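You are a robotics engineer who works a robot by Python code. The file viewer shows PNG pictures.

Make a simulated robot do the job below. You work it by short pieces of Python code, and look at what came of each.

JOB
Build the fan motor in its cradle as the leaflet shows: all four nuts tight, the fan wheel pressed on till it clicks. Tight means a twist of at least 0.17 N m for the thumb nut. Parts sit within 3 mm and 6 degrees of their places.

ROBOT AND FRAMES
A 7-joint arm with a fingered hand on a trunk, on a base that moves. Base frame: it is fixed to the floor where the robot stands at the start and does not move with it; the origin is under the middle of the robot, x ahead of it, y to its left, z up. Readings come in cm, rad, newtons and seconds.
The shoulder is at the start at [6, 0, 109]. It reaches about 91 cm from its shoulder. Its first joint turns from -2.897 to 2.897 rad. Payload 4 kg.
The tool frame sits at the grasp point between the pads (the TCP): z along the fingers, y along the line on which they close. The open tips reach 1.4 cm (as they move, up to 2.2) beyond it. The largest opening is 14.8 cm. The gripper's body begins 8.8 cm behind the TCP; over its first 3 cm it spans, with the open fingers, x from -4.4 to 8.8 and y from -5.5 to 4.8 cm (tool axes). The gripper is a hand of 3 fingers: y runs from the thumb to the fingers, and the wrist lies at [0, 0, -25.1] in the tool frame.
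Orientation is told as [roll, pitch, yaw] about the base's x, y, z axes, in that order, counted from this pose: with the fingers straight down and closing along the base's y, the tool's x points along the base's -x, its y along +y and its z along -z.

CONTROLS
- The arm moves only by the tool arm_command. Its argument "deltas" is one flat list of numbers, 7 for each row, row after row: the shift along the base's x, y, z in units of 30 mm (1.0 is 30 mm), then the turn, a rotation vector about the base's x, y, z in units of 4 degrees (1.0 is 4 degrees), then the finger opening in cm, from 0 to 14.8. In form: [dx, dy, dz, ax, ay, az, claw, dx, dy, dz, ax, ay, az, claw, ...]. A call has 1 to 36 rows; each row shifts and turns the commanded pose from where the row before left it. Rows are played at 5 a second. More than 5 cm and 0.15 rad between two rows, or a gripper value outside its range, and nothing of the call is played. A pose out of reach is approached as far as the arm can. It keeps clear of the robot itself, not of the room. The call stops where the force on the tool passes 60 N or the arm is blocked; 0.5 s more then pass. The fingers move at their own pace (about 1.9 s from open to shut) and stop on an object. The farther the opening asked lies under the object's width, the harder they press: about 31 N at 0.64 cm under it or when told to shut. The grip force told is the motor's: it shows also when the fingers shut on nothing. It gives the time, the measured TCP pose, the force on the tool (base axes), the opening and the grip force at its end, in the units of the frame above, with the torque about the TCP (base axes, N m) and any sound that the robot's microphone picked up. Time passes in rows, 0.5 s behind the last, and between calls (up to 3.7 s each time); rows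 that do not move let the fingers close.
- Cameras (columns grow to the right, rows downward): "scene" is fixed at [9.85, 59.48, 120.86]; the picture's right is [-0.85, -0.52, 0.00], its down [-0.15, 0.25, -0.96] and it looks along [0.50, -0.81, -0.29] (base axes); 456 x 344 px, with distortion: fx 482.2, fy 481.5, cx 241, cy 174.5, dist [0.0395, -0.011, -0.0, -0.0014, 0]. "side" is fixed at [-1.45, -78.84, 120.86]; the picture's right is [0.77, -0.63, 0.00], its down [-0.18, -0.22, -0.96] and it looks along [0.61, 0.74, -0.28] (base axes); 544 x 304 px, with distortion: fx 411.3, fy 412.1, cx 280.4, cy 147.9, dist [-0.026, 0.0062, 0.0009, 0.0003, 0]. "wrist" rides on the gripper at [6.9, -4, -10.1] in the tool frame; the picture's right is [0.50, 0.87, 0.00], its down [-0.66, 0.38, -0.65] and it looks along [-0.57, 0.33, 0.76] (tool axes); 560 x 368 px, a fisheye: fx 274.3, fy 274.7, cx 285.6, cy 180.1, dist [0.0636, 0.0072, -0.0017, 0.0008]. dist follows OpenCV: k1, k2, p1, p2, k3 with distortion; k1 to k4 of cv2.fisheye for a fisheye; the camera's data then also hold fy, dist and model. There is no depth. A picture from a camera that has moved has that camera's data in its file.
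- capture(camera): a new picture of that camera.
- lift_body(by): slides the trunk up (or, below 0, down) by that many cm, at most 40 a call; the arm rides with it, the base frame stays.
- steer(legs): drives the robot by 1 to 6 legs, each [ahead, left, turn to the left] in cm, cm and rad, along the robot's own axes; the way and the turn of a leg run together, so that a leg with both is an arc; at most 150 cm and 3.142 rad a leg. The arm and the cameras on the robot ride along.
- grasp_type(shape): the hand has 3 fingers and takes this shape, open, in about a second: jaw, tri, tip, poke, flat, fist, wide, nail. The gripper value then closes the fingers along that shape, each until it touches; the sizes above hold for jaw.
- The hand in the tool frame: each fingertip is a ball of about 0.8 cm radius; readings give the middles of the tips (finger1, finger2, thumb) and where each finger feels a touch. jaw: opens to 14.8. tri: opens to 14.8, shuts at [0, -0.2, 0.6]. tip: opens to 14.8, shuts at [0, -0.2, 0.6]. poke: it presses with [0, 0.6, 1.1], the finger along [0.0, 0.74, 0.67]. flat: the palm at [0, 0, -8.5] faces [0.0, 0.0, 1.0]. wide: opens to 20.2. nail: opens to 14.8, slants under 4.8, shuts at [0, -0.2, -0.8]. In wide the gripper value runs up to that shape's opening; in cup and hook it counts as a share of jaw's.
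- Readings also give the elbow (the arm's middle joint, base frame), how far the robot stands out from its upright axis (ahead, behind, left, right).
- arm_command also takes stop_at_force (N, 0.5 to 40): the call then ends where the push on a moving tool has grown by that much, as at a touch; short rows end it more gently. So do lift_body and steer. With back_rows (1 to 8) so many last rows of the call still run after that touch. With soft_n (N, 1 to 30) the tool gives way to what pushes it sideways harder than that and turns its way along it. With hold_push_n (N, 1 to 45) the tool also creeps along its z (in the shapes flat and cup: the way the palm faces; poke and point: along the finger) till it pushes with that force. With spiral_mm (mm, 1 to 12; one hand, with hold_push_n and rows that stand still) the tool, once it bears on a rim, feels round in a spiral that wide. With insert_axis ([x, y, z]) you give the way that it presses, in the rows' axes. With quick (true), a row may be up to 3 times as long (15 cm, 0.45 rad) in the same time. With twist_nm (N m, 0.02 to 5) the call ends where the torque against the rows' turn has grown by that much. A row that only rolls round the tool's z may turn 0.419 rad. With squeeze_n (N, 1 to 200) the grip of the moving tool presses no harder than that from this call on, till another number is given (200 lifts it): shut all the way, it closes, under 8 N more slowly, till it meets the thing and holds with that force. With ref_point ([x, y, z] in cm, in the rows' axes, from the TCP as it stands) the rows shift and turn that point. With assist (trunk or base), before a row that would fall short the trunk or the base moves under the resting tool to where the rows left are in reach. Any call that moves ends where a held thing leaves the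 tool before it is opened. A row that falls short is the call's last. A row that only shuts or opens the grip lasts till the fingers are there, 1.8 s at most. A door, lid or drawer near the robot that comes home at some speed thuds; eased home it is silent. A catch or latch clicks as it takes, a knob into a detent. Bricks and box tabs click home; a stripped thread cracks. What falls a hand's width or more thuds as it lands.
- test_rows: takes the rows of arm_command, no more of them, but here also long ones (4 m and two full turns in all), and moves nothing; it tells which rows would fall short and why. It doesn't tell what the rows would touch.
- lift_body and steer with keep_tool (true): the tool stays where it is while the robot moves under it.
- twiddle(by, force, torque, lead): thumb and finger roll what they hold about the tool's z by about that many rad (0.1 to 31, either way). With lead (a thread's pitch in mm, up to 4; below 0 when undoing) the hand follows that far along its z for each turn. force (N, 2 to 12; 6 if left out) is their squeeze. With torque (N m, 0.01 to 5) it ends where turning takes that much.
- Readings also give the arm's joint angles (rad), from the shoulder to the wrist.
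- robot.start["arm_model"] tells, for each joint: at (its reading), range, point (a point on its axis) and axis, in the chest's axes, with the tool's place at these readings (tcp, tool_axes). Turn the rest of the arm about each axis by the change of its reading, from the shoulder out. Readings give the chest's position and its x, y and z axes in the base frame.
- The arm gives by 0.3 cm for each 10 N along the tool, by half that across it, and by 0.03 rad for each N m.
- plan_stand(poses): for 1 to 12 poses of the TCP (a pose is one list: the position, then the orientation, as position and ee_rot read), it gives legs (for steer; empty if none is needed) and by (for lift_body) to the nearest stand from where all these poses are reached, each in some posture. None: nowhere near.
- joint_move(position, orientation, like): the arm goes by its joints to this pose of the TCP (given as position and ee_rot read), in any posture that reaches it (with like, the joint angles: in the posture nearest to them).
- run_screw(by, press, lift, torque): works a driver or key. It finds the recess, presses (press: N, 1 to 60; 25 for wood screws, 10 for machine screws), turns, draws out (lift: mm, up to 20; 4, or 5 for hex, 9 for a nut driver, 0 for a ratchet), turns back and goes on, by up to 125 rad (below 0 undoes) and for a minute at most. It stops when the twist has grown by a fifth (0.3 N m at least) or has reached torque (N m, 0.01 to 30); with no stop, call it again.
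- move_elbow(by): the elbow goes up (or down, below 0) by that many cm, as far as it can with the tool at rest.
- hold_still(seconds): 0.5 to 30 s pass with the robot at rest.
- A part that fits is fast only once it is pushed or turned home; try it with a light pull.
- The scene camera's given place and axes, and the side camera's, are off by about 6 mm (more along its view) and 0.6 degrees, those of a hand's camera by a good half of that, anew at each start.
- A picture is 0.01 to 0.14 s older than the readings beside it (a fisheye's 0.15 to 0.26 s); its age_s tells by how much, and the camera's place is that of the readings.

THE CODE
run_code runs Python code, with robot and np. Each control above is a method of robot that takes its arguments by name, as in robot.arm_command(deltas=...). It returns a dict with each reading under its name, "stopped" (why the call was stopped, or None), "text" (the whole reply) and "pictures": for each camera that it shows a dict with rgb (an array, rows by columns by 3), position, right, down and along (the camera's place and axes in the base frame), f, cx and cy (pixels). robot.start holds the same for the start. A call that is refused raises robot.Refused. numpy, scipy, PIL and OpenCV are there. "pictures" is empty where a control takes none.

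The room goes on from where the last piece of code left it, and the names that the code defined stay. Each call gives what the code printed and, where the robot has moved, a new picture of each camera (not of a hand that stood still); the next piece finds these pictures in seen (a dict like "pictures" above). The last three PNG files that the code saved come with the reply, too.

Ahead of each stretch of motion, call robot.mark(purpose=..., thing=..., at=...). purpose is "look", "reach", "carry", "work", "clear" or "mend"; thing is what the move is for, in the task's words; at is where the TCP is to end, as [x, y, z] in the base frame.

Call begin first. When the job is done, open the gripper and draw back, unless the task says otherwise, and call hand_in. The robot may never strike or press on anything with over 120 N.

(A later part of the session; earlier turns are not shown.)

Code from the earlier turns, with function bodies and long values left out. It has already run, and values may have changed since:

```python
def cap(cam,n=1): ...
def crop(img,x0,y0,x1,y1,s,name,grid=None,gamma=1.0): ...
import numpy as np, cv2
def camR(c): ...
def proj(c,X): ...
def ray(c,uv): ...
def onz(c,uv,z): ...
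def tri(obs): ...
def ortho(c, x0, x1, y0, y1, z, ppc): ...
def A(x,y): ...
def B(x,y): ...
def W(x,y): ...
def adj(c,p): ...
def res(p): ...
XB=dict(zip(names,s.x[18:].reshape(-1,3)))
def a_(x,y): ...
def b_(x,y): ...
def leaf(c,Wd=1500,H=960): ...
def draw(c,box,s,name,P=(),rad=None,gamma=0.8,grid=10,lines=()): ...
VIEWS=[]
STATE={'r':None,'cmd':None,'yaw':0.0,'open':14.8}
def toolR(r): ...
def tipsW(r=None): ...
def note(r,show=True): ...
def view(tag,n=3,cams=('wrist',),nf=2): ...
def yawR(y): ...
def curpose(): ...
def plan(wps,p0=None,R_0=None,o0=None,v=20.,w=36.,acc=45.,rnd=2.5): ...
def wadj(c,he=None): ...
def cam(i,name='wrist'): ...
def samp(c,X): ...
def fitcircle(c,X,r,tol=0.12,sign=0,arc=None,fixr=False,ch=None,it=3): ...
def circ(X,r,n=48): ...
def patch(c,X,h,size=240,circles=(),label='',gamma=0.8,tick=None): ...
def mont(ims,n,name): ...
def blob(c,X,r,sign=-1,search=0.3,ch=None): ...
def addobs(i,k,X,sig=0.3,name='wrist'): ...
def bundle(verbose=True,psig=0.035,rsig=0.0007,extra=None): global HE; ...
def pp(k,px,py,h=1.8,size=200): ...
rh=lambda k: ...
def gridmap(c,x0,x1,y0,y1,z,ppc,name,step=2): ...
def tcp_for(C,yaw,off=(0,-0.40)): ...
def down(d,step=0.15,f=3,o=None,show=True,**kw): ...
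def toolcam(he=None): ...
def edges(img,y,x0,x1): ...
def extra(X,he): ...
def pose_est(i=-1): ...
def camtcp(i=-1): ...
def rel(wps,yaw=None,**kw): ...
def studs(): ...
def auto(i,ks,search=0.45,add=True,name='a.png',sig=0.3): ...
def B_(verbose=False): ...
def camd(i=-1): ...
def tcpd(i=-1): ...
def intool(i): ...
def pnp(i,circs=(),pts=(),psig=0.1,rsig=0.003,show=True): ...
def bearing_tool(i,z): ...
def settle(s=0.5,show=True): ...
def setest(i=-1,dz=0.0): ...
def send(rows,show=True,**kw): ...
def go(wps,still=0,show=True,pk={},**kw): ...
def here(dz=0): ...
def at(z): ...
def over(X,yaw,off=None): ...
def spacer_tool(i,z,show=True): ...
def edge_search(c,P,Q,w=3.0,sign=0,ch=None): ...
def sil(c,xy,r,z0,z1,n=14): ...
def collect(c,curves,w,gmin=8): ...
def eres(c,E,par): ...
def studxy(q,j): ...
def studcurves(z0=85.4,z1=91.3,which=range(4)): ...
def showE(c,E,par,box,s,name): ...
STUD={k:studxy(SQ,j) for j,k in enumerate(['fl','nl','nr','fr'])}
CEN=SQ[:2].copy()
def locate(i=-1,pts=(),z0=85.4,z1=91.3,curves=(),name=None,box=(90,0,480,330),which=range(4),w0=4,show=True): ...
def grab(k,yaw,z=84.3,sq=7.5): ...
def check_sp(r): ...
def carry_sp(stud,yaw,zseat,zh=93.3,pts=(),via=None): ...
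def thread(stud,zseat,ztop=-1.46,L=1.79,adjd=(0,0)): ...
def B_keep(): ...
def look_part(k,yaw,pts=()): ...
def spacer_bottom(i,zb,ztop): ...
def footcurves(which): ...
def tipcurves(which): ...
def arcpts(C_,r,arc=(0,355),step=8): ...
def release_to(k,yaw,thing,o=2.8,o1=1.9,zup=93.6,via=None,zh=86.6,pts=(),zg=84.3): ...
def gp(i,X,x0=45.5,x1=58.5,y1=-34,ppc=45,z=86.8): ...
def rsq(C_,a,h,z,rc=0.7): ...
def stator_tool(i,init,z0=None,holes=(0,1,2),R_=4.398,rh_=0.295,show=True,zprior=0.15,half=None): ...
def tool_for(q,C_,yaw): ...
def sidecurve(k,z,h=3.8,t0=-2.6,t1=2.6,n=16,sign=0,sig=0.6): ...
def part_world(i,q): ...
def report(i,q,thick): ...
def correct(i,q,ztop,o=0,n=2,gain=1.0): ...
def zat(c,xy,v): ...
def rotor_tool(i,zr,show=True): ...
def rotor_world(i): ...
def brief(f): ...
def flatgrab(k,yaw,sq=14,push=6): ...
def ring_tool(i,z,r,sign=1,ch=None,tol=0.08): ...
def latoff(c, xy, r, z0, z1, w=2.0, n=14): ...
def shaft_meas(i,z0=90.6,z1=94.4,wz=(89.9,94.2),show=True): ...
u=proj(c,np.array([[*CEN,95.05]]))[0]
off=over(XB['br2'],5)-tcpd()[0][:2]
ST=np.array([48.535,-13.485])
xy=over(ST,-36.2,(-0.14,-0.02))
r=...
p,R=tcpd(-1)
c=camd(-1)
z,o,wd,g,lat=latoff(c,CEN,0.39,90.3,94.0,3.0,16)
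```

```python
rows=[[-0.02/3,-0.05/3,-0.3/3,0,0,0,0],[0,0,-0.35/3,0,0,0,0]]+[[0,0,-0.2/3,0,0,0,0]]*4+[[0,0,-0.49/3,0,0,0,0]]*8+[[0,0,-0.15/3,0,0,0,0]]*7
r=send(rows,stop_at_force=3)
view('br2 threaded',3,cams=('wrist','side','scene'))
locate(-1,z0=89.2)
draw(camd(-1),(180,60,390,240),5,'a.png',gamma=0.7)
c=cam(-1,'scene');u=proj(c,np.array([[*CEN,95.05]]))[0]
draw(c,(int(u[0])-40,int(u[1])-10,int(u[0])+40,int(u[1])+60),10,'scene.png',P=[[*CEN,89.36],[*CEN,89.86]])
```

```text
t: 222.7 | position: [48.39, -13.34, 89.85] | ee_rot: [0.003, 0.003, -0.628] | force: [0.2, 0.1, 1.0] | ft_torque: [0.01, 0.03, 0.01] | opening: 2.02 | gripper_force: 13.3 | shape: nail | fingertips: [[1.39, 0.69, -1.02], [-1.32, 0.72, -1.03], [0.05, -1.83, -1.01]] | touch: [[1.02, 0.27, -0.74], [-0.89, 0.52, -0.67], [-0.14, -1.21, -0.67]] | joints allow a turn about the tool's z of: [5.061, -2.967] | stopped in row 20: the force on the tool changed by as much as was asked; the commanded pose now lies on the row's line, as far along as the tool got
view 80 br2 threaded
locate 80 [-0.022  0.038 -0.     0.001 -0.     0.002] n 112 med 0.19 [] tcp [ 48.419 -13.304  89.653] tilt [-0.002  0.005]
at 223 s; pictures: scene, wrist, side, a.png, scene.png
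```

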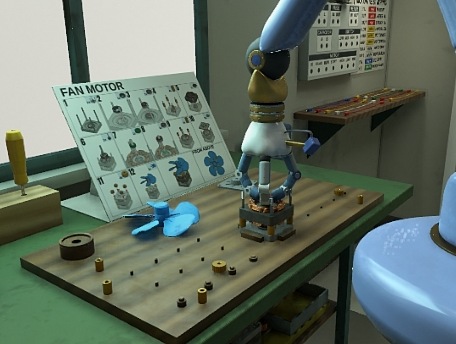

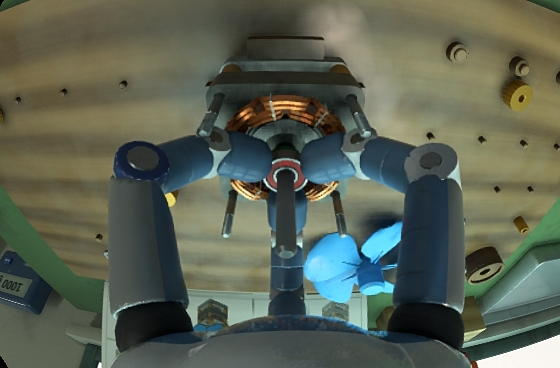

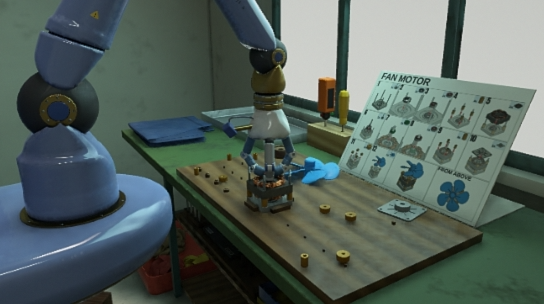

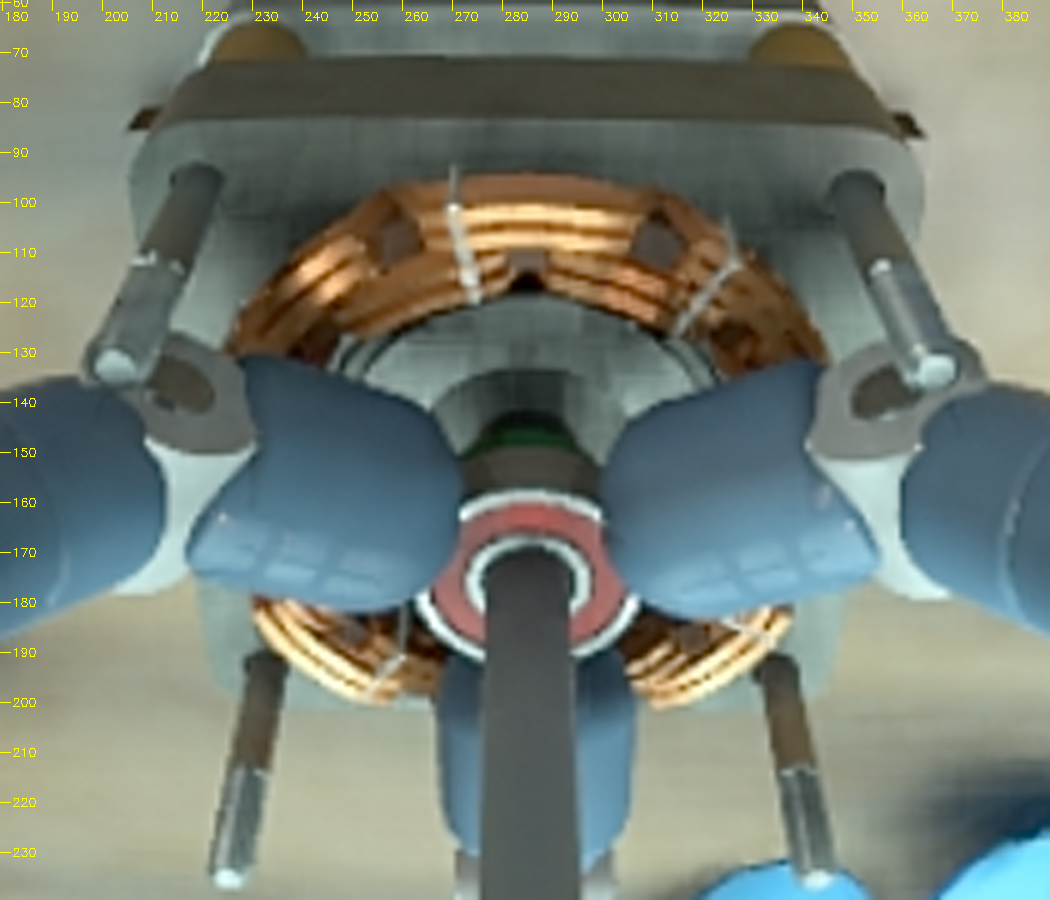

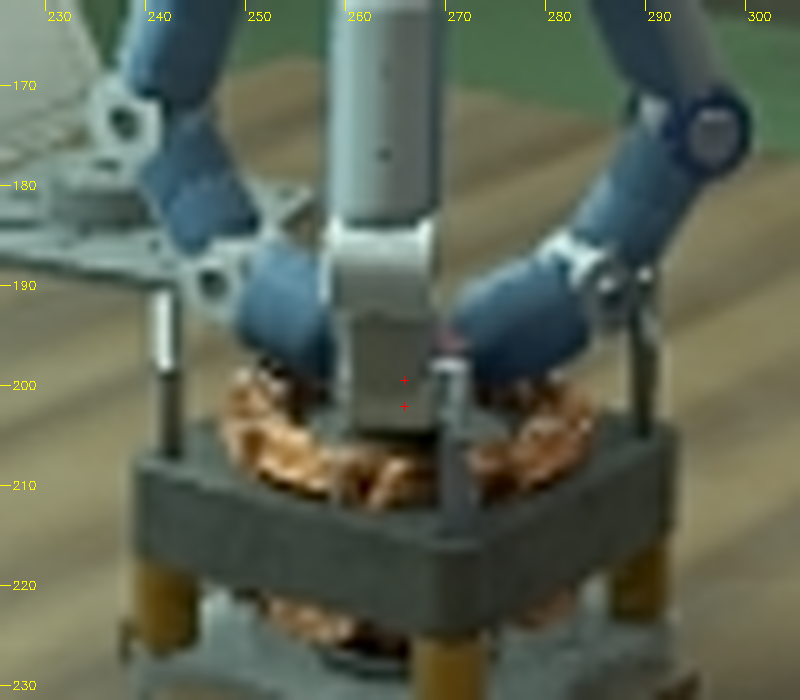

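```python
setest(-1)
release_to('sp8',-51.2,'upper spacer',o=2.8,o1=2.8,zup=96.4,zh=86.6,zg=84.3)
draw(camd(-1),(170,40,400,240),4,'a.png',P=[XB['sp8']])
view('above sp8 b',3,cams=('wrist','side','scene'))
c=cam(-1,'scene');u=proj(c,np.array([[*CEN,95.05]]))[0]
draw(c,(int(u[0])-40,int(u[1])-10,int(u[0])+40,int(u[1])+60),10,'scene.png',P=[[*CEN,89.36],[*CEN,89.86],[*CEN,90.56]])
brief(check_sp);brief(spacer_tool)
```

```text
t: 227.5 | position: [37.91, -36.18, 86.77] | ee_rot: [-0.002, 0.0, -0.897] | force: [-0.5, 0.6, 0.0] | mean force: [-0.26, 0.31, 0.09] | ft_torque: [-0.01, 0.0, -0.02] | opening: 2.79 | gripper_force: 0.0 | shape: nail | fingertips: [[1.87, 1.09, -0.91], [-1.9, 1.16, -0.8], [0.04, -2.21, -0.92]] | joints allow a turn about the tool's z of: [5.411, -2.443]
rows 17 err [-0.05 -0.07  0.17] rot err deg [-0.07  0.09 -0.19]
view 81 above sp8
locate 81 [-0.106  0.116 -0.068  0.001  0.001  0.   ] n 0 med None [array([ 0. , -0.1])] tcp [ 37.836 -36.008  86.614] tilt [-0.001 -0.001]
part [ 38.015 -36.039  85.565] 0.3110090543234485 [-0.045  0.11   0.   ]
off [0.084 0.008]
view 82 above sp8 b
## check_sp (r)
0.7 r 'opening' [] < to_bool jif_false 1.3 < jump_forward to_bool jif_false all <code object <genexp make_functio r 'touch' [] get_iter () () ->ok print 'held' ok () ok return_value
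## spacer_tool (i, z, show=True)
intool i () ->t blob t GC -0.05 0.03 z blist + 0.3 -1 0.4 () ->X fitcircle t, X 0.31 0.08 1 () unpack_seque ->X, rr ->e
fitcircle t, X 0.61 0.08 -1 (-50, -10, 60, 100, 200, 240) ('arc',) () unpack_seque ->X2, r2 ->e2
show to_bool jif_false print 'spacer hole' X round rr 3 () 'outer' X2 round r2 3 () ()
X, X2 + 2 / return_value
at 228 s; pictures: scene, wrist, side, a.png, scene.png
```

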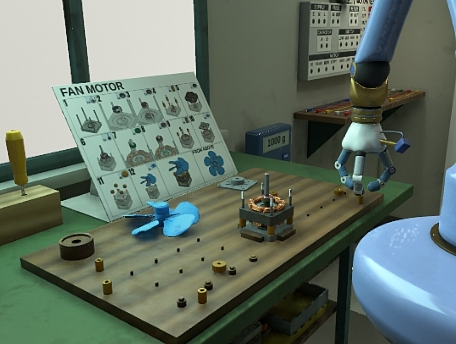

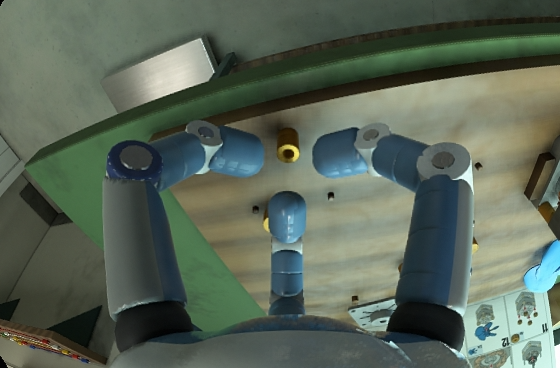

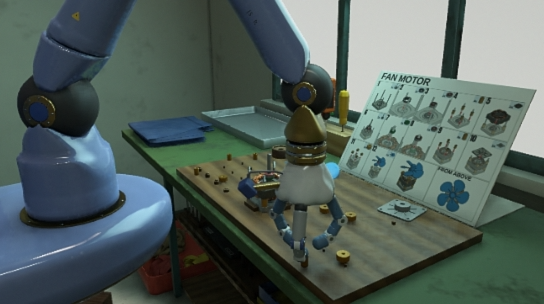

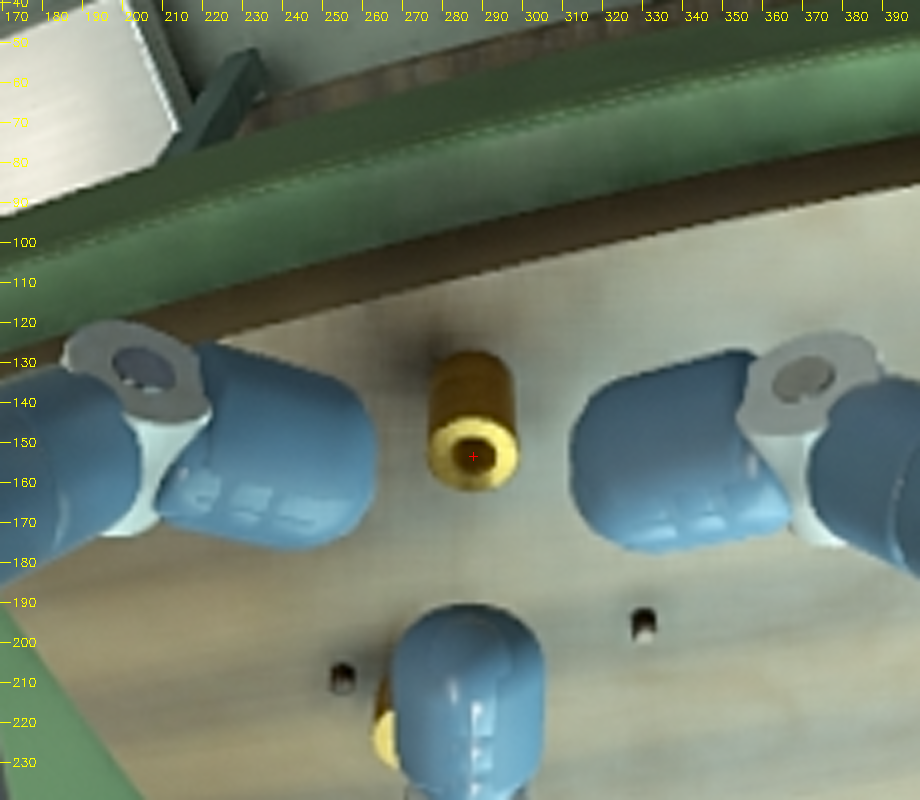

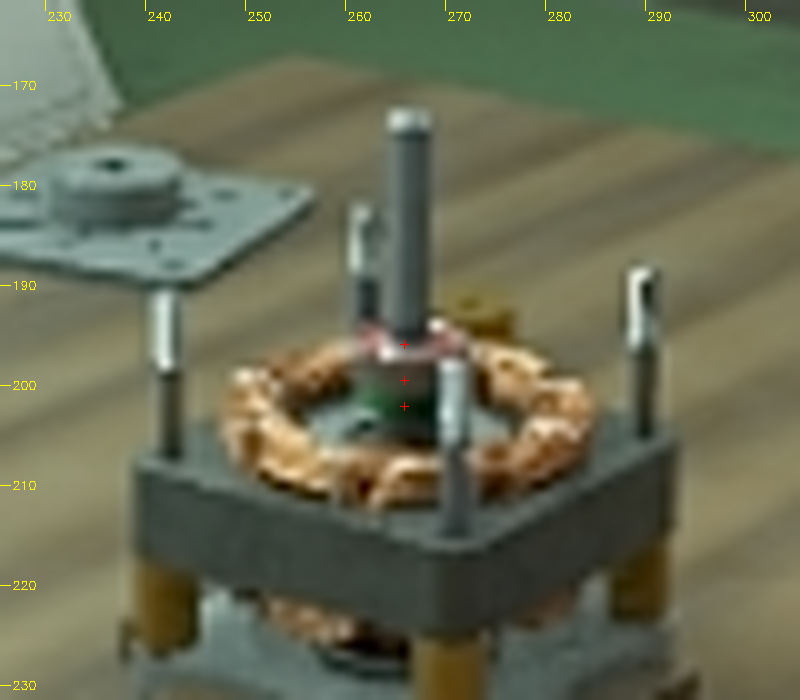

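```python
r=grab('sp8',-51.2)
if check_sp(r):
    spacer_tool(-1,-1.46)
    carry_sp('nr',-51.2,88.58+1.1)
    locate(-1,z0=89.2,name='b.png')
    Xs=spacer_tool(-1,-1.46); p,R=tcpd(); print(STUD['nr']-(p+R@(Xs+[0,0,1.79]))[:2])
draw(camd(-1),(220,70,350,200),7,'a.png',P=[[*STUD['nr'],91.79]])
```

```text
t: 230.4 | position: [37.95, -35.95, 84.37] | ee_rot: [-0.003, 0.001, -0.888] | force: [0.0, -0.1, 0.0] | mean force: [0.18, -0.04, 0.08] | ft_torque: [0.0, -0.04, -0.01] | opening: 1.02 | gripper_force: 7.4 | shape: nail | fingertips: [[0.95, 0.52, -0.94], [-0.99, 0.57, -0.9], [-0.05, -1.3, -0.89]] | touch: [[0.57, 0.09, -0.81], [-0.57, 0.18, -0.86], [-0.01, -0.66, -0.94]] | joints allow a turn about the tool's z of: [5.411, -2.443]
view 83 sp8 shut
held True
spacer hole [-0.036 -0.066 -1.46 ] 0.31 outer [-0.054 -0.073 -1.46 ] 0.582
t: 233.6 | position: [44.9, -16.23, 93.27] | ee_rot: [-0.003, 0.001, -0.888] | force: [1.1, -0.1, -0.1] | mean force: [0.09, 0.2, -0.1] | ft_torque: [0.02, 0.01, 0.0] | opening: 1.02 | gripper_force: 7.6 | shape: nail | fingertips: [[1.05, 0.48, -0.92], [-0.99, 0.57, -0.9], [-0.05, -1.3, -0.89]] | touch: [[0.51, 0.02, -0.91], [-0.63, 0.11, -0.77], [0.06, -0.79, -0.86]] | joints allow a turn about the tool's z of: [4.887, -2.269]
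rows 15 err [-0.1  -0.06 -0.03] rot err deg [-0.06  0.17  0.32]
view 84 sp over nr
locate 84 [ 0.03   0.034 -0.     0.    -0.     0.001] n 74 med 0.26 [] tcp [ 44.964 -16.08   93.353] tilt [-0.    -0.002]
spacer hole [-0.046 -0.104 -1.46 ] 0.327 outer [-0.043 -0.102 -1.46 ] 0.596
[ 0.186 -0.032]
at 234 s; pictures: scene, wrist, side, b.png, a.png
```

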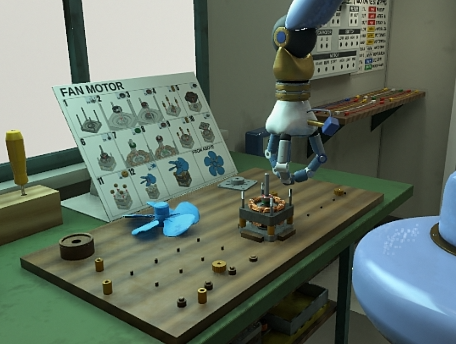

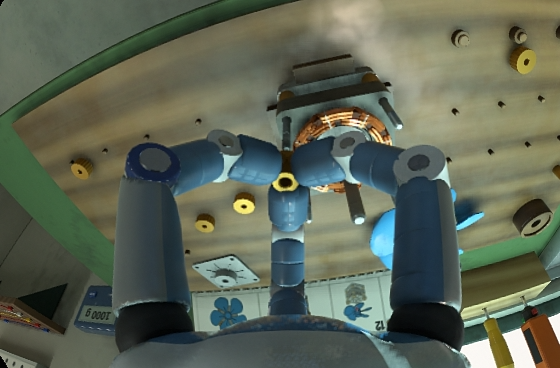

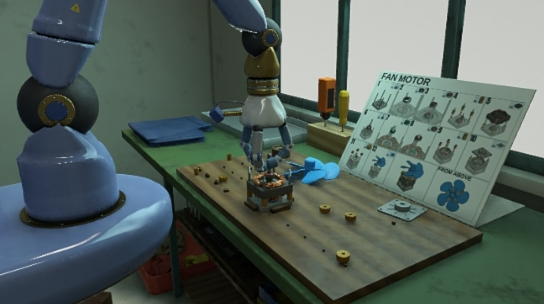

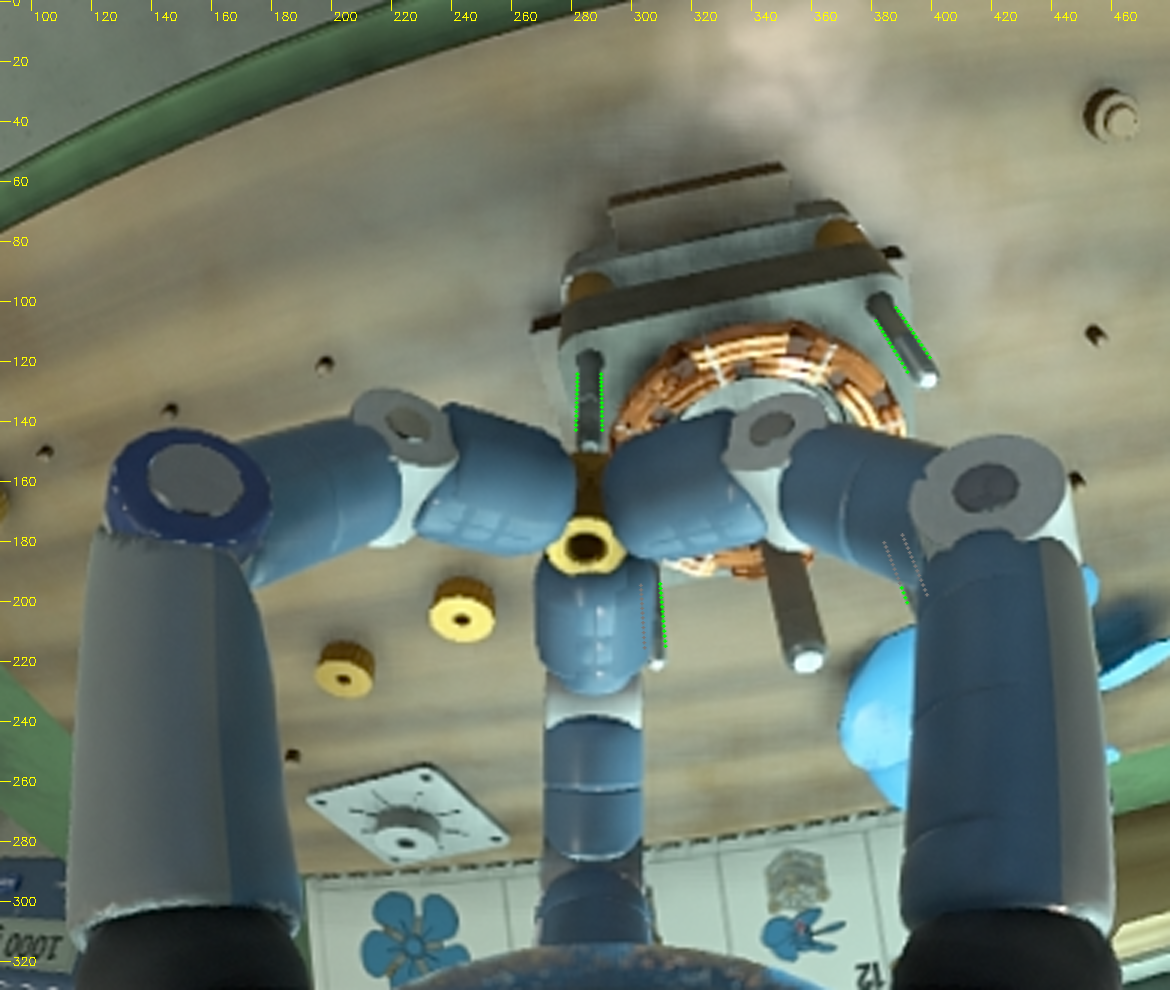

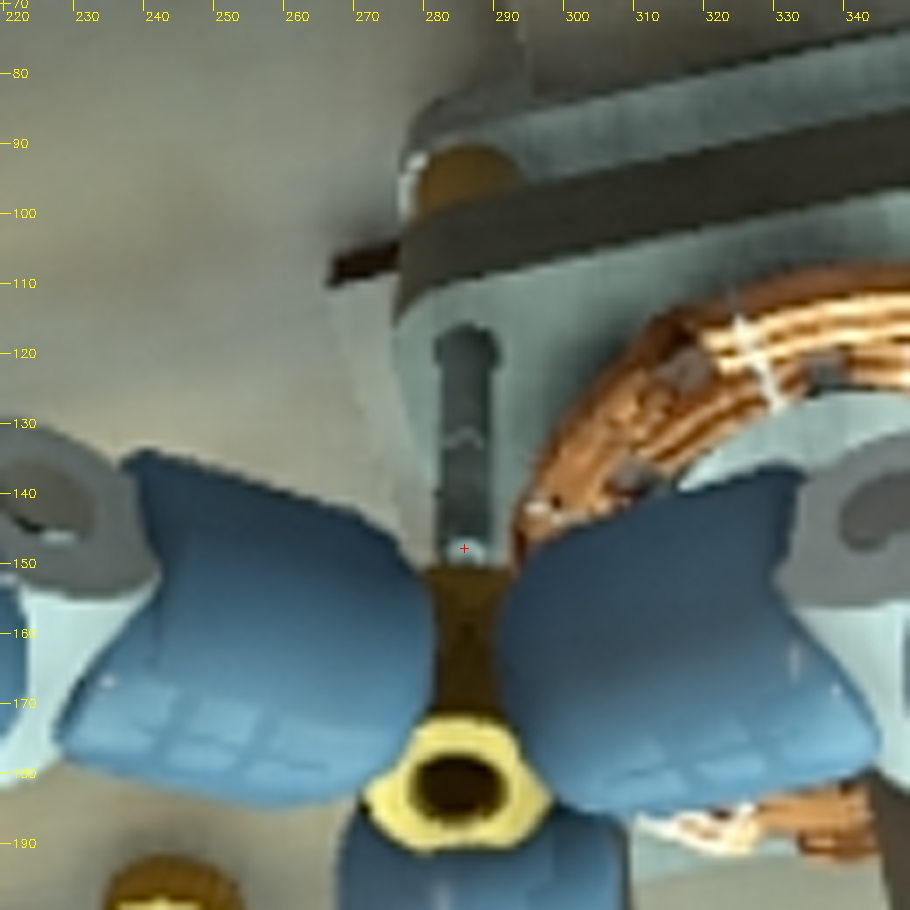

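```python
for i in (35,36,37,38,40,41,42,44,45,46,48,49,50,83,84):
    try:
        X=spacer_tool(i,-1.46,False); r_=VIEWS[i]['r']
        print(i,VIEWS[i]['tag'],X,np.round(tcpd(i)[0][2],2),r_['position'][2],r_['opening'],np.round(np.mean(r_['fingertips'],0),2))
    except Exception as e: print(i,e)
brief(spacer_bottom)
```

```text
35 sp4 shut [-0.048  0.023 -1.46 ] 84.28 84.32 0.94 [-0.03  0.02 -0.92]
36 sp over fl [-0.064  0.03  -1.46 ] 93.68 93.58 0.91 [-0.03  0.02 -0.92]
37 sp on fl tip [-0.075  0.033 -1.46 ] 91.14 91.09 0.92 [-0.03  0.02 -0.92]
38 sp fl seated [-0.099  0.043 -1.46 ] 85.29 85.48 0.94 [-0.02 -0.02 -0.92]
40 sp5 shut [-0.129  0.036 -1.46 ] 84.38 84.36 0.87 [ 0.02 -0.04 -0.89]
41 sp over fr [-0.154  0.025 -1.46 ] 93.33 93.41 0.87 [ 0.02 -0.04 -0.89]
42 sp fr seated [-0.172  0.024 -1.46 ] 85.36 85.43 0.91 [-0.05 -0.02 -0.91]
44 sp6 shut [ 0.06  -0.042 -1.46 ] 84.2 84.35 0.92 [ 0.02 -0.07 -0.9 ]
45 sp over nr [ 0.046 -0.023 -1.46 ] 93.32 93.25 0.92 [ 0.02 -0.07 -0.9 ]
46 sp nr seated [ 0.034  0.018 -1.46 ] 85.31 85.29 0.9 [ 0.06 -0.05 -0.9 ]
48 sp7 shut [-0.015  0.039 -1.46 ] 84.49 84.43 0.9 [-0.06 -0.   -0.87]
49 sp over nl [-0.024  0.046 -1.46 ] 93.46 93.48 0.87 [-0.04  0.   -0.88]
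50 sp nl seated [-0.116  0.082 -1.46 ] 85.41 85.43 0.94 [-0.05  0.02 -0.9 ]
83 sp8 shut [-0.045 -0.07  -1.46 ] 84.37 84.37 1.02 [-0.03 -0.07 -0.91]
84 sp over nr [-0.045 -0.103 -1.46 ] 93.35 93.27 1.02 [ 0.   -0.08 -0.9 ]
## spacer_bottom (i, zb, ztop)
intool i () ->t spacer_tool i, ztop False () ->top proj t, top () 0 [] ->u
t 'rgb' [] 140 165 bslice int round u () () 1 - int round u () () 2 + bslice btuple [] .mean|self 1 () ->col, col None None bslice 0 btuple [] col None None bslice 2 btuple [] 8 + / ->br, col .mean|self 1 () ->lum
np .linalg .norm|self np .diff|self col 0 ('axis',) () 1 ('axis',) () ->g 5 g 5 18 binary_slice .argmax|self () + ->j, g j 1 - j 2 + binary_slice ->w 140.5 w np .arange|self j 1 - j 2 + () * .sum|self () w .sum|self () / + ->vv
onz t, u vv btuple zb () ->E, E e2 0.595 * + ->B np .array|self 0.5 np .sqrt|self 3 () 2 / 0 blist () ->lat, B lat, top B - lat @ * + ->B
print 'top' top 'bottom' B 'edge v %.1f' vv % 'lean deg %.1f' np .degrees|self top, B - e2 @ 1.79 / () % () top, B btuple return_value
at 234 s; pictures: none, as the robot has not moved
```

```python
def thread2(stud,zend=89.7,ztop=-1.46,L=1.79,gain=0.85,adjd=(0,0)):
    p,R=tcpd(); Xs=spacer_tool(-1,ztop,False); Xs[2]=ztop+L
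    d=(STUD[stud]-(p+R@Xs)[:2])*gain+adjd; print('corr',d)
    ze=91.8+Xs[2]; a=p[2]-ze-0.25; n=max(int(np.ceil(a/0.45)),2)
    rows=[[d[0]/3,d[1]/3,-a/n/3,0,0,0,0]]+[[0,0,-a/n/3,0,0,0,0]]*(n-1)+[[0,0,-0.2/3,0,0,0,0]]*4
    b=ze-0.55-zend; n=int(np.ceil(b/0.48)); rows+=[[0,0,-b/n/3,0,0,0,0]]*n
    r=send(rows,stop_at_force=2.5)
    view('sp '+stud+' upper',3); locate(-1,z0=89.2)
    return abs(r['position'][2]-zend)<0.35
ok=thread2('nr'); print(ok)
draw(camd(-1),(200,70,400,230),5,'a.png',P=[[*STUD['nr'],91.79]])
```

```text
corr [ 0.158 -0.027]
t: 236.2 | position: [45.26, -16.17, 89.63] | ee_rot: [-0.004, 0.001, -0.888] | force: [-1.4, 1.7, 0.2] | ft_torque: [-0.04, -0.02, 0.0] | opening: 1.01 | gripper_force: 7.6 | shape: nail | fingertips: [[1.02, 0.38, -0.83], [-1.05, 0.54, -0.82], [-0.05, -1.3, -0.89]] | touch: [[0.56, 0.01, -0.81], [-0.57, 0.05, -0.92], [-0.03, -0.84, -0.89]] | joints allow a turn about the tool's z of: [4.887, -3.142]
view 85 sp nr upper
locate 85 [ 0.044  0.038 -0.     0.    -0.     0.002] n 67 med 0.54 [] tcp [ 45.156 -16.084  89.566] tilt [-0.001 -0.003]
True
at 236 s; pictures: scene, wrist, side, a.png
```

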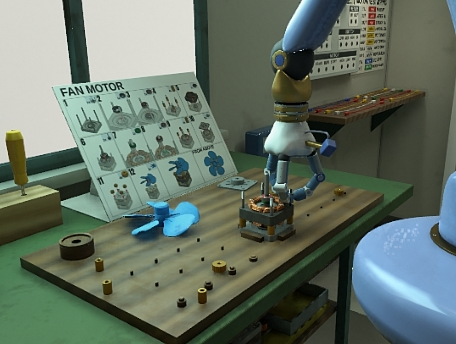

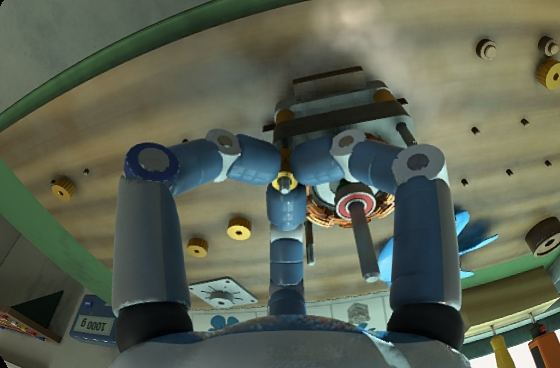

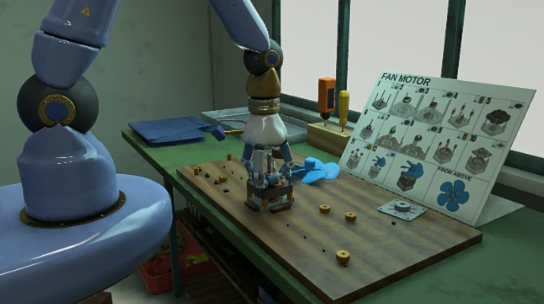

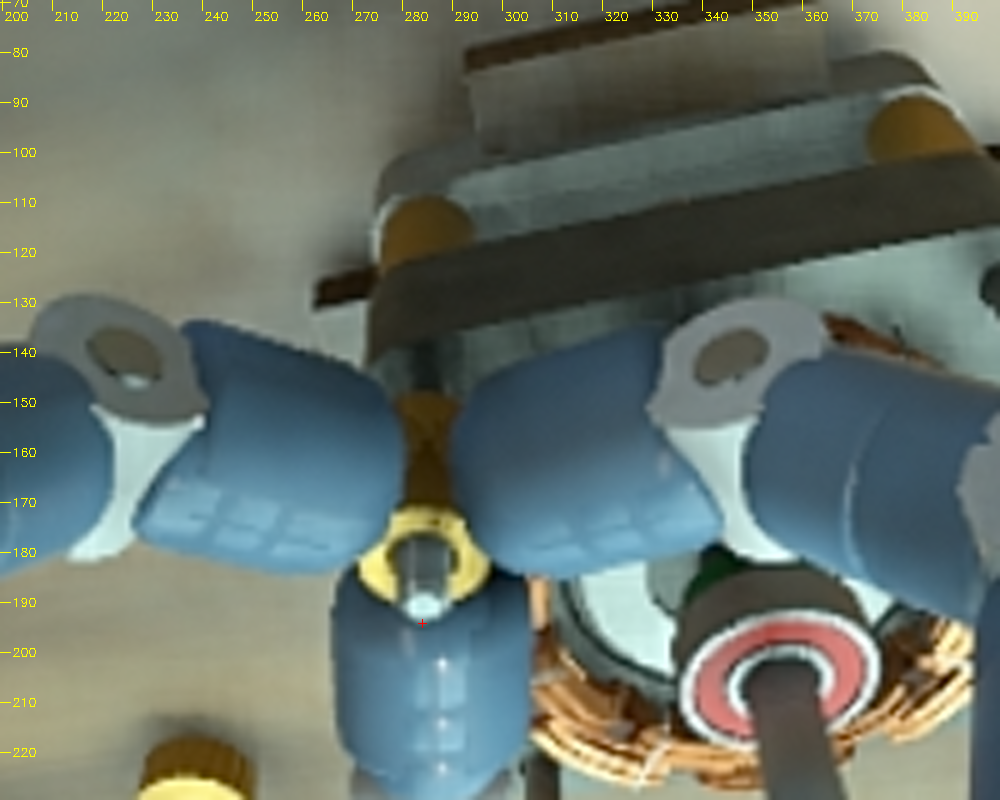

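```python
STATE['est']=(np.array([45.17,-16.1,89.6]),STATE['est'][1])
release_to('sp3',-37,'upper spacer',o=2.8,o1=1.9,zup=96.4,zh=86.6,zg=84.3)
draw(camd(-1),(170,40,400,240),4,'a.png',P=[XB['sp3']])
view('above sp3 b',3,cams=('wrist','side','scene'))
def motorpic(P=(),name='m.png'):
    from PIL import Image
    ims=[]
    for nm in('scene','side'):
        c=cam(-1,nm);u=proj(c,np.array([[*CEN,95.05]]))[0]
        draw(c,(int(u[0])-38,int(u[1])-10,int(u[0])+38,int(u[1])+66),8,'/tmp/_t.png',P=P)
        ims.append(np.array(Image.open('/tmp/_t.png').convert('RGB')))
    Image.fromarray(np.concatenate(ims,1)).save(name)
motorpic([[*STUD[k],90.37] for k in STUD])
```

```text
t: 241.1 | position: [44.55, 12.24, 86.76] | ee_rot: [0.002, 0.003, -0.646] | force: [-0.3, 0.1, 0.3] | mean force: [-0.02, 0.0, -0.16] | ft_torque: [0.01, 0.03, 0.02] | opening: 2.75 | gripper_force: 0.1 | shape: nail | fingertips: [[1.96, 1.04, -0.83], [-1.81, 1.08, -0.83], [0.06, -2.19, -0.86]] | joints allow a turn about the tool's z of: [4.363, -3.665]
rows 17 err [ 0.   -0.02  0.16] rot err deg [ 0.19  0.07 -0.01]
view 86 above sp3
locate 86 [-0.081  0.029 -0.044  0.     0.001  0.   ] n 0 med None [array([ 0., -0.])] tcp [44.427 12.137 86.593] tilt [-0.001  0.006]
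part [44.571 12.279 85.566] 0.32964815878013753 [-0.077  0.029  0.   ]
off [0.042 0.156]
view 87 above sp3 b
at 241 s; pictures: scene, wrist, side, a.png, _t.png, m.png
```

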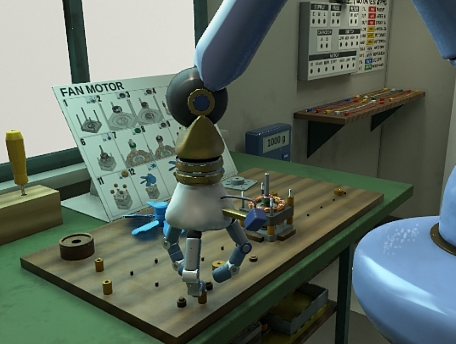

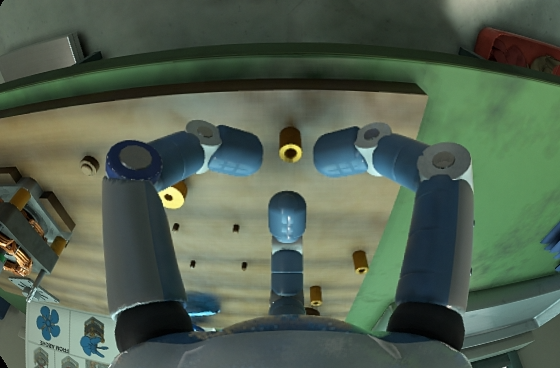

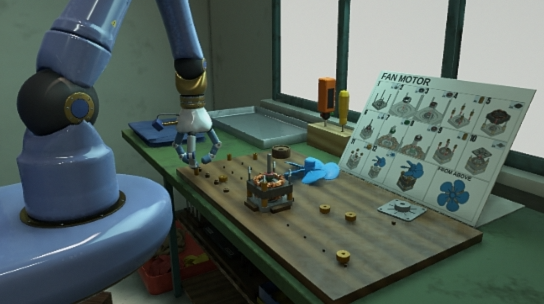

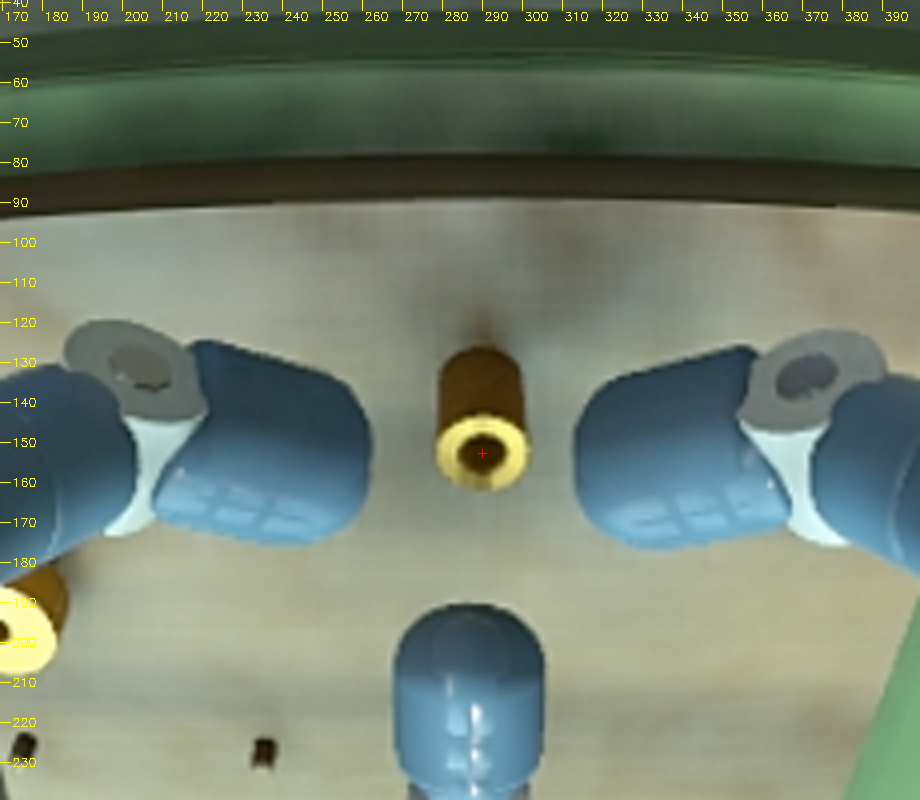

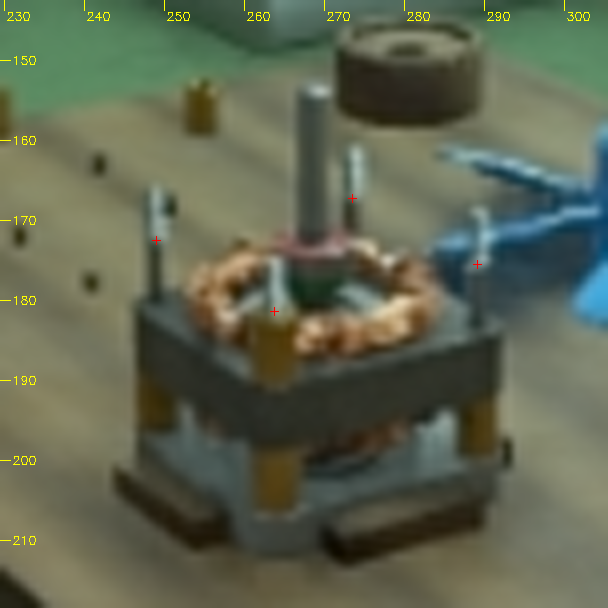

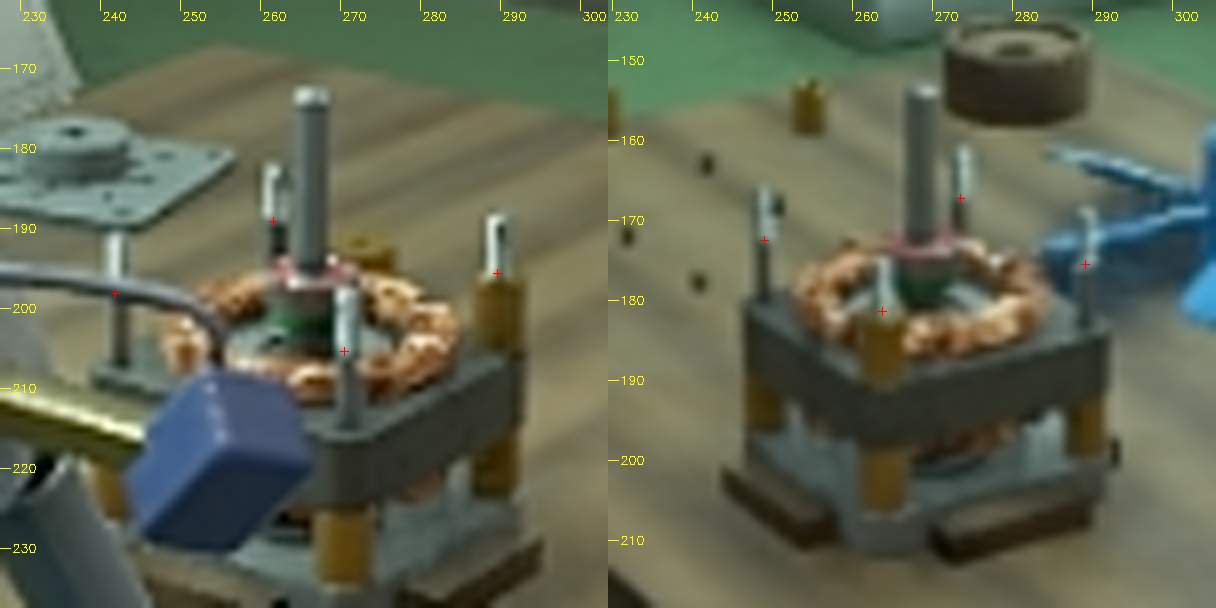

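```python
def motorpic(P=(),name='m.png'):
    from PIL import Image
    import os
    ims=[]
    for nm in('scene','side'):
        c=cam(-1,nm);u=proj(c,np.array([[*CEN,95.05]]))[0]
        draw(c,(int(u[0])-38,int(u[1])-10,int(u[0])+38,int(u[1])+66),8,name,P=P)
        ims.append(np.array(Image.open(name).convert('RGB')))
    Image.fromarray(np.concatenate(ims,1)).save(name)
def fetch_sp(k,yawp,stud,yaw,via=None):
    r=grab(k,yawp)
    if check_sp(r):
        spacer_tool(-1,-1.46)
        carry_sp(stud,yaw,89.7,via=via)
        locate(-1,z0=90.5 if False else 89.2,which=WH,name=None)
        Xs=spacer_tool(-1,-1.46); p,R=tcpd(); print(STUD[stud]-(p+R@(Xs+[0,0,1.79]))[:2])
    c=camd(-1)
    draw(c,(150,40,420,260),4,'a.png',P=[[*STUD[s],91.79] for s in STUD])
print(list(STUD)); brief(studcurves)
```

```text
['fl', 'nl', 'nr', 'fr']
## studcurves (z0=85.4, z1=91.3, which=range(0, 4))
make_cell make_cell
which get_iter j blist get_iter for_iter ->j, j btuple z0 z1 btuple <code object <lambda make_functio set_function set_function None 0 dict VERT 0.7 ('sig',) () btuple list_append jump_backwar end_for ->j return_value
->j reraise
at 241 s; pictures: none, as the robot has not moved
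```

```python
IDX={'fl':0,'nl':1,'nr':2,'fr':3}; DONE=['nr']
def locate2(i=-1,name=None,**k):
    locate(i,z0=89.0,z1=91.4,which=[IDX[s] for s in STUD if s not in DONE],curves=studcurves(90.75,91.5,[IDX[s] for s in DONE]),name=name,**k)
def fetch_sp(k,yawp,stud,yaw,via=None):
    r=grab(k,yawp)
    if check_sp(r):
        spacer_tool(-1,-1.46)
        carry_sp(stud,yaw,89.7,via=via)
        locate2(-1,'b.png')
        Xs=spacer_tool(-1,-1.46); p,R=tcpd(); print(STUD[stud]-(p+R@(Xs+[0,0,1.79]))[:2])
    draw(camd(-1),(220,90,350,200),6,'a.png',P=[[*STUD[s],91.79] for s in STUD])
fetch_sp('sp3',-37,'nl',-21.2)
```

```text
t: 243.9 | position: [44.38, 12.42, 84.34] | ee_rot: [0.002, -0.006, -0.639] | force: [0.8, 0.9, -0.2] | mean force: [0.06, -0.19, 0.34] | ft_torque: [-0.03, -0.01, -0.02] | opening: 0.94 | gripper_force: 5.3 | shape: nail | fingertips: [[1.05, 0.59, -0.92], [-1.02, 0.47, -0.8], [0.01, -1.35, -0.89]] | touch: [[0.57, 0.18, -0.84], [-0.57, 0.2, -0.79], [-0.02, -0.68, -0.84]] | joints allow a turn about the tool's z of: [4.363, -3.665]
view 88 sp3 shut
held True
spacer hole [ 0.032 -0.094 -1.46 ] 0.331 outer [ 0.039 -0.105 -1.46 ] 0.596
t: 247.0 | position: [45.69, -9.92, 93.31] | ee_rot: [-0.002, -0.001, -0.366] | force: [-0.6, 0.5, 0.1] | mean force: [-0.02, 0.26, -0.51] | ft_torque: [0.0, 0.0, -0.01] | opening: 0.91 | gripper_force: 5.1 | shape: nail | fingertips: [[0.96, 0.55, -0.92], [-0.95, 0.44, -0.73], [0.01, -1.35, -0.89]] | touch: [[0.66, 0.05, -0.95], [-0.44, 0.08, -0.83], [0.02, -0.59, -0.88]] | joints allow a turn about the tool's z of: [5.236, -2.793]
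rows 15 err [0.02 0.12 0.01] rot err deg [-0.13 -0.01  0.23]
view 89 sp over nl
locate 89 [-0.02   0.012 -0.    -0.001  0.    -0.001] n 86 med 0.29 [] tcp [45.691 -9.825 93.326] tilt [-0.    -0.002]
spacer hole [ 0.005 -0.12  -1.46 ] 0.33 outer [-0.004 -0.111 -1.46 ] 0.593
[ 0.124 -0.096]
at 247 s; pictures: scene, wrist, side, b.png, a.png
```

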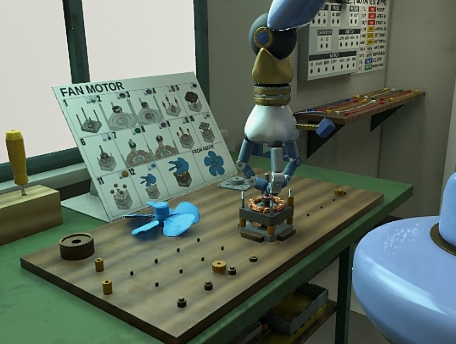

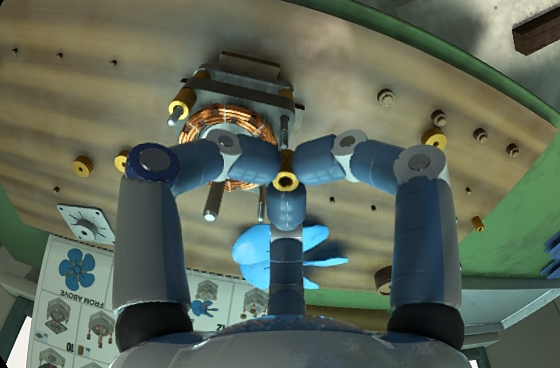

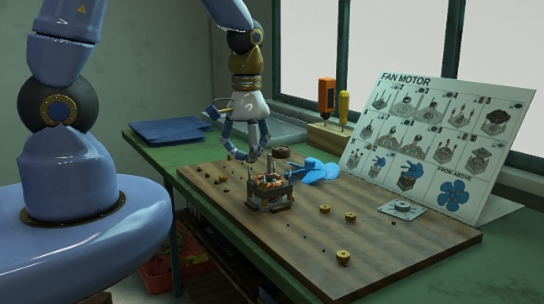

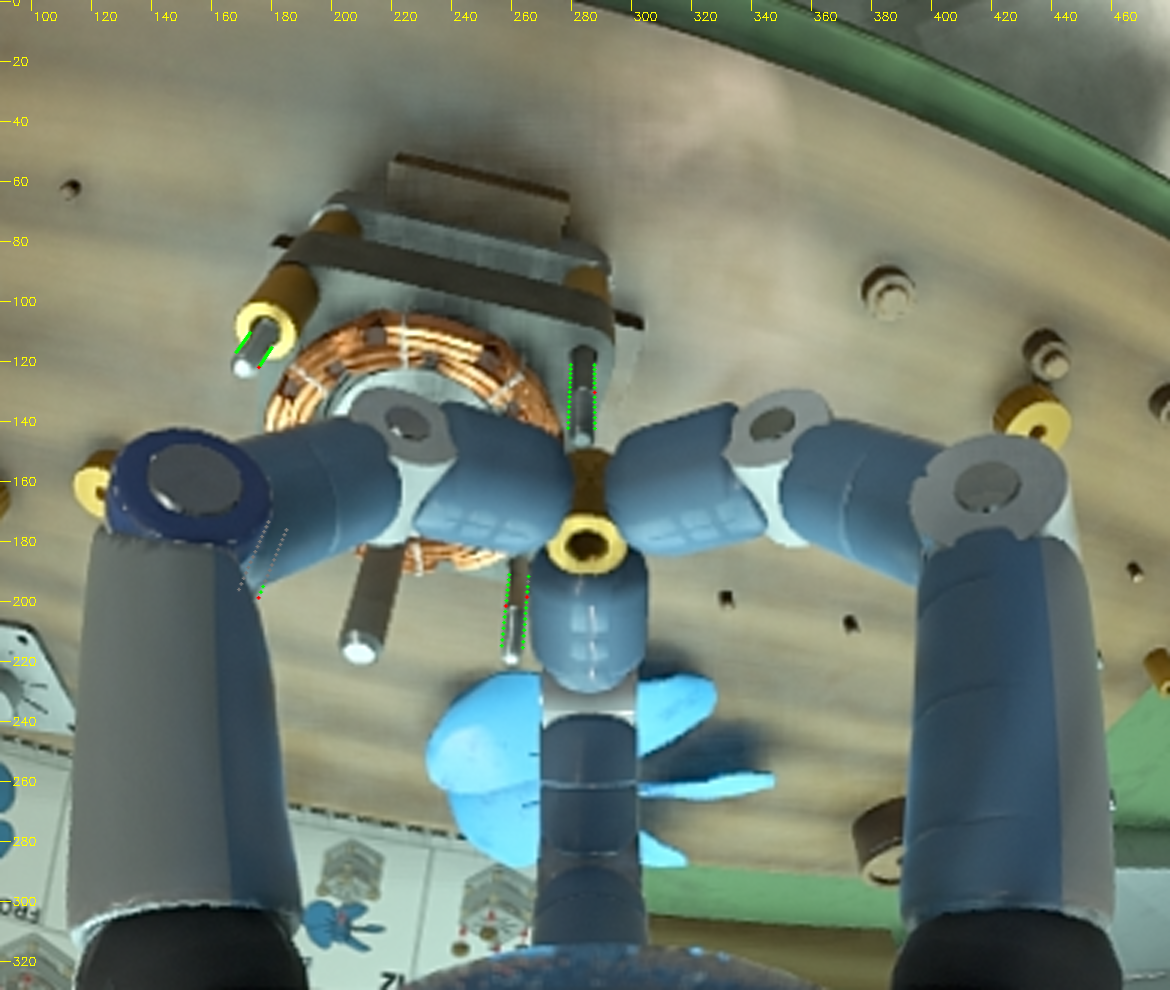

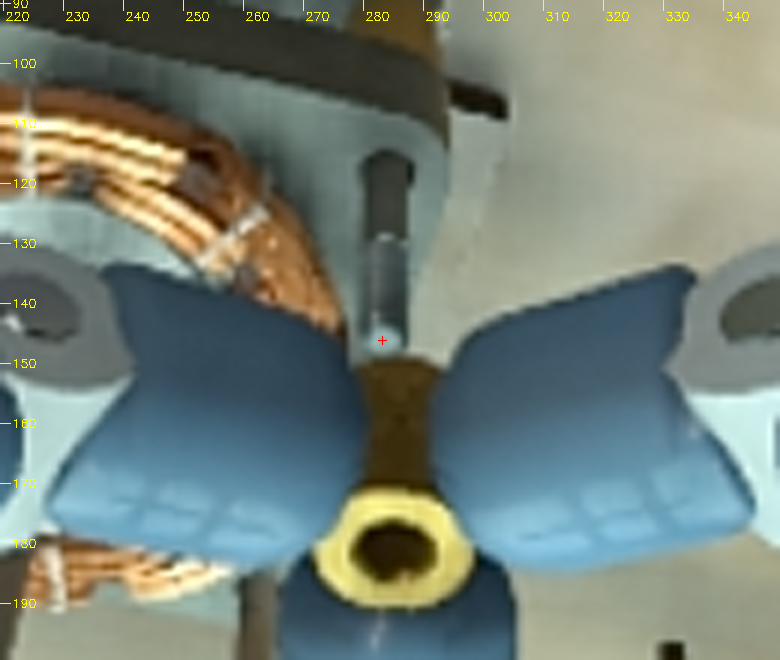

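```python
def thread2(stud,zend=89.7,ztop=-1.39,L=1.79,gain=0.85,adjd=(0,0)):
    p,R=tcpd(); Xs=spacer_tool(-1,ztop,False); Xs[2]=ztop+L
    d=(STUD[stud]-(p+R@Xs)[:2])*gain+adjd; print('corr',d)
    ze=91.8+Xs[2]; a=p[2]-ze-0.25; n=max(int(np.ceil(a/0.45)),2)
    rows=[[d[0]/3,d[1]/3,-a/n/3,0,0,0,0]]+[[0,0,-a/n/3,0,0,0,0]]*(n-1)+[[0,0,-0.2/3,0,0,0,0]]*4
    b=ze-0.55-zend; n=int(np.ceil(b/0.48)); rows+=[[0,0,-b/n/3,0,0,0,0]]*n
    r=send(rows,stop_at_force=2.5)
    view('sp '+stud+' upper',3)
    STATE['est']=(np.array([*(p[:2]+d),r['position'][2]]),STATE['est'][1])
    draw(camd(-1),(220,110,350,220),6,'a.png')
    return abs(r['position'][2]-zend)<0.35
ok=thread2('nl'); print(ok)
```

```text
corr [ 0.053 -0.091]
t: 249.6 | position: [45.67, -9.89, 89.72] | ee_rot: [-0.002, -0.001, -0.366] | force: [2.0, 0.5, 0.8] | ft_torque: [-0.04, -0.01, 0.01] | opening: 0.92 | gripper_force: 4.8 | shape: nail | fingertips: [[0.96, 0.55, -0.92], [-0.95, 0.44, -0.73], [0.01, -1.35, -0.89]] | touch: [[0.6, 0.1, -0.91], [-0.49, 0.06, -0.73], [0.03, -0.66, -0.94]] | joints allow a turn about the tool's z of: [5.236, -2.793]
view 90 sp nl upper
True
at 250 s; pictures: scene, wrist, side, a.png
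```

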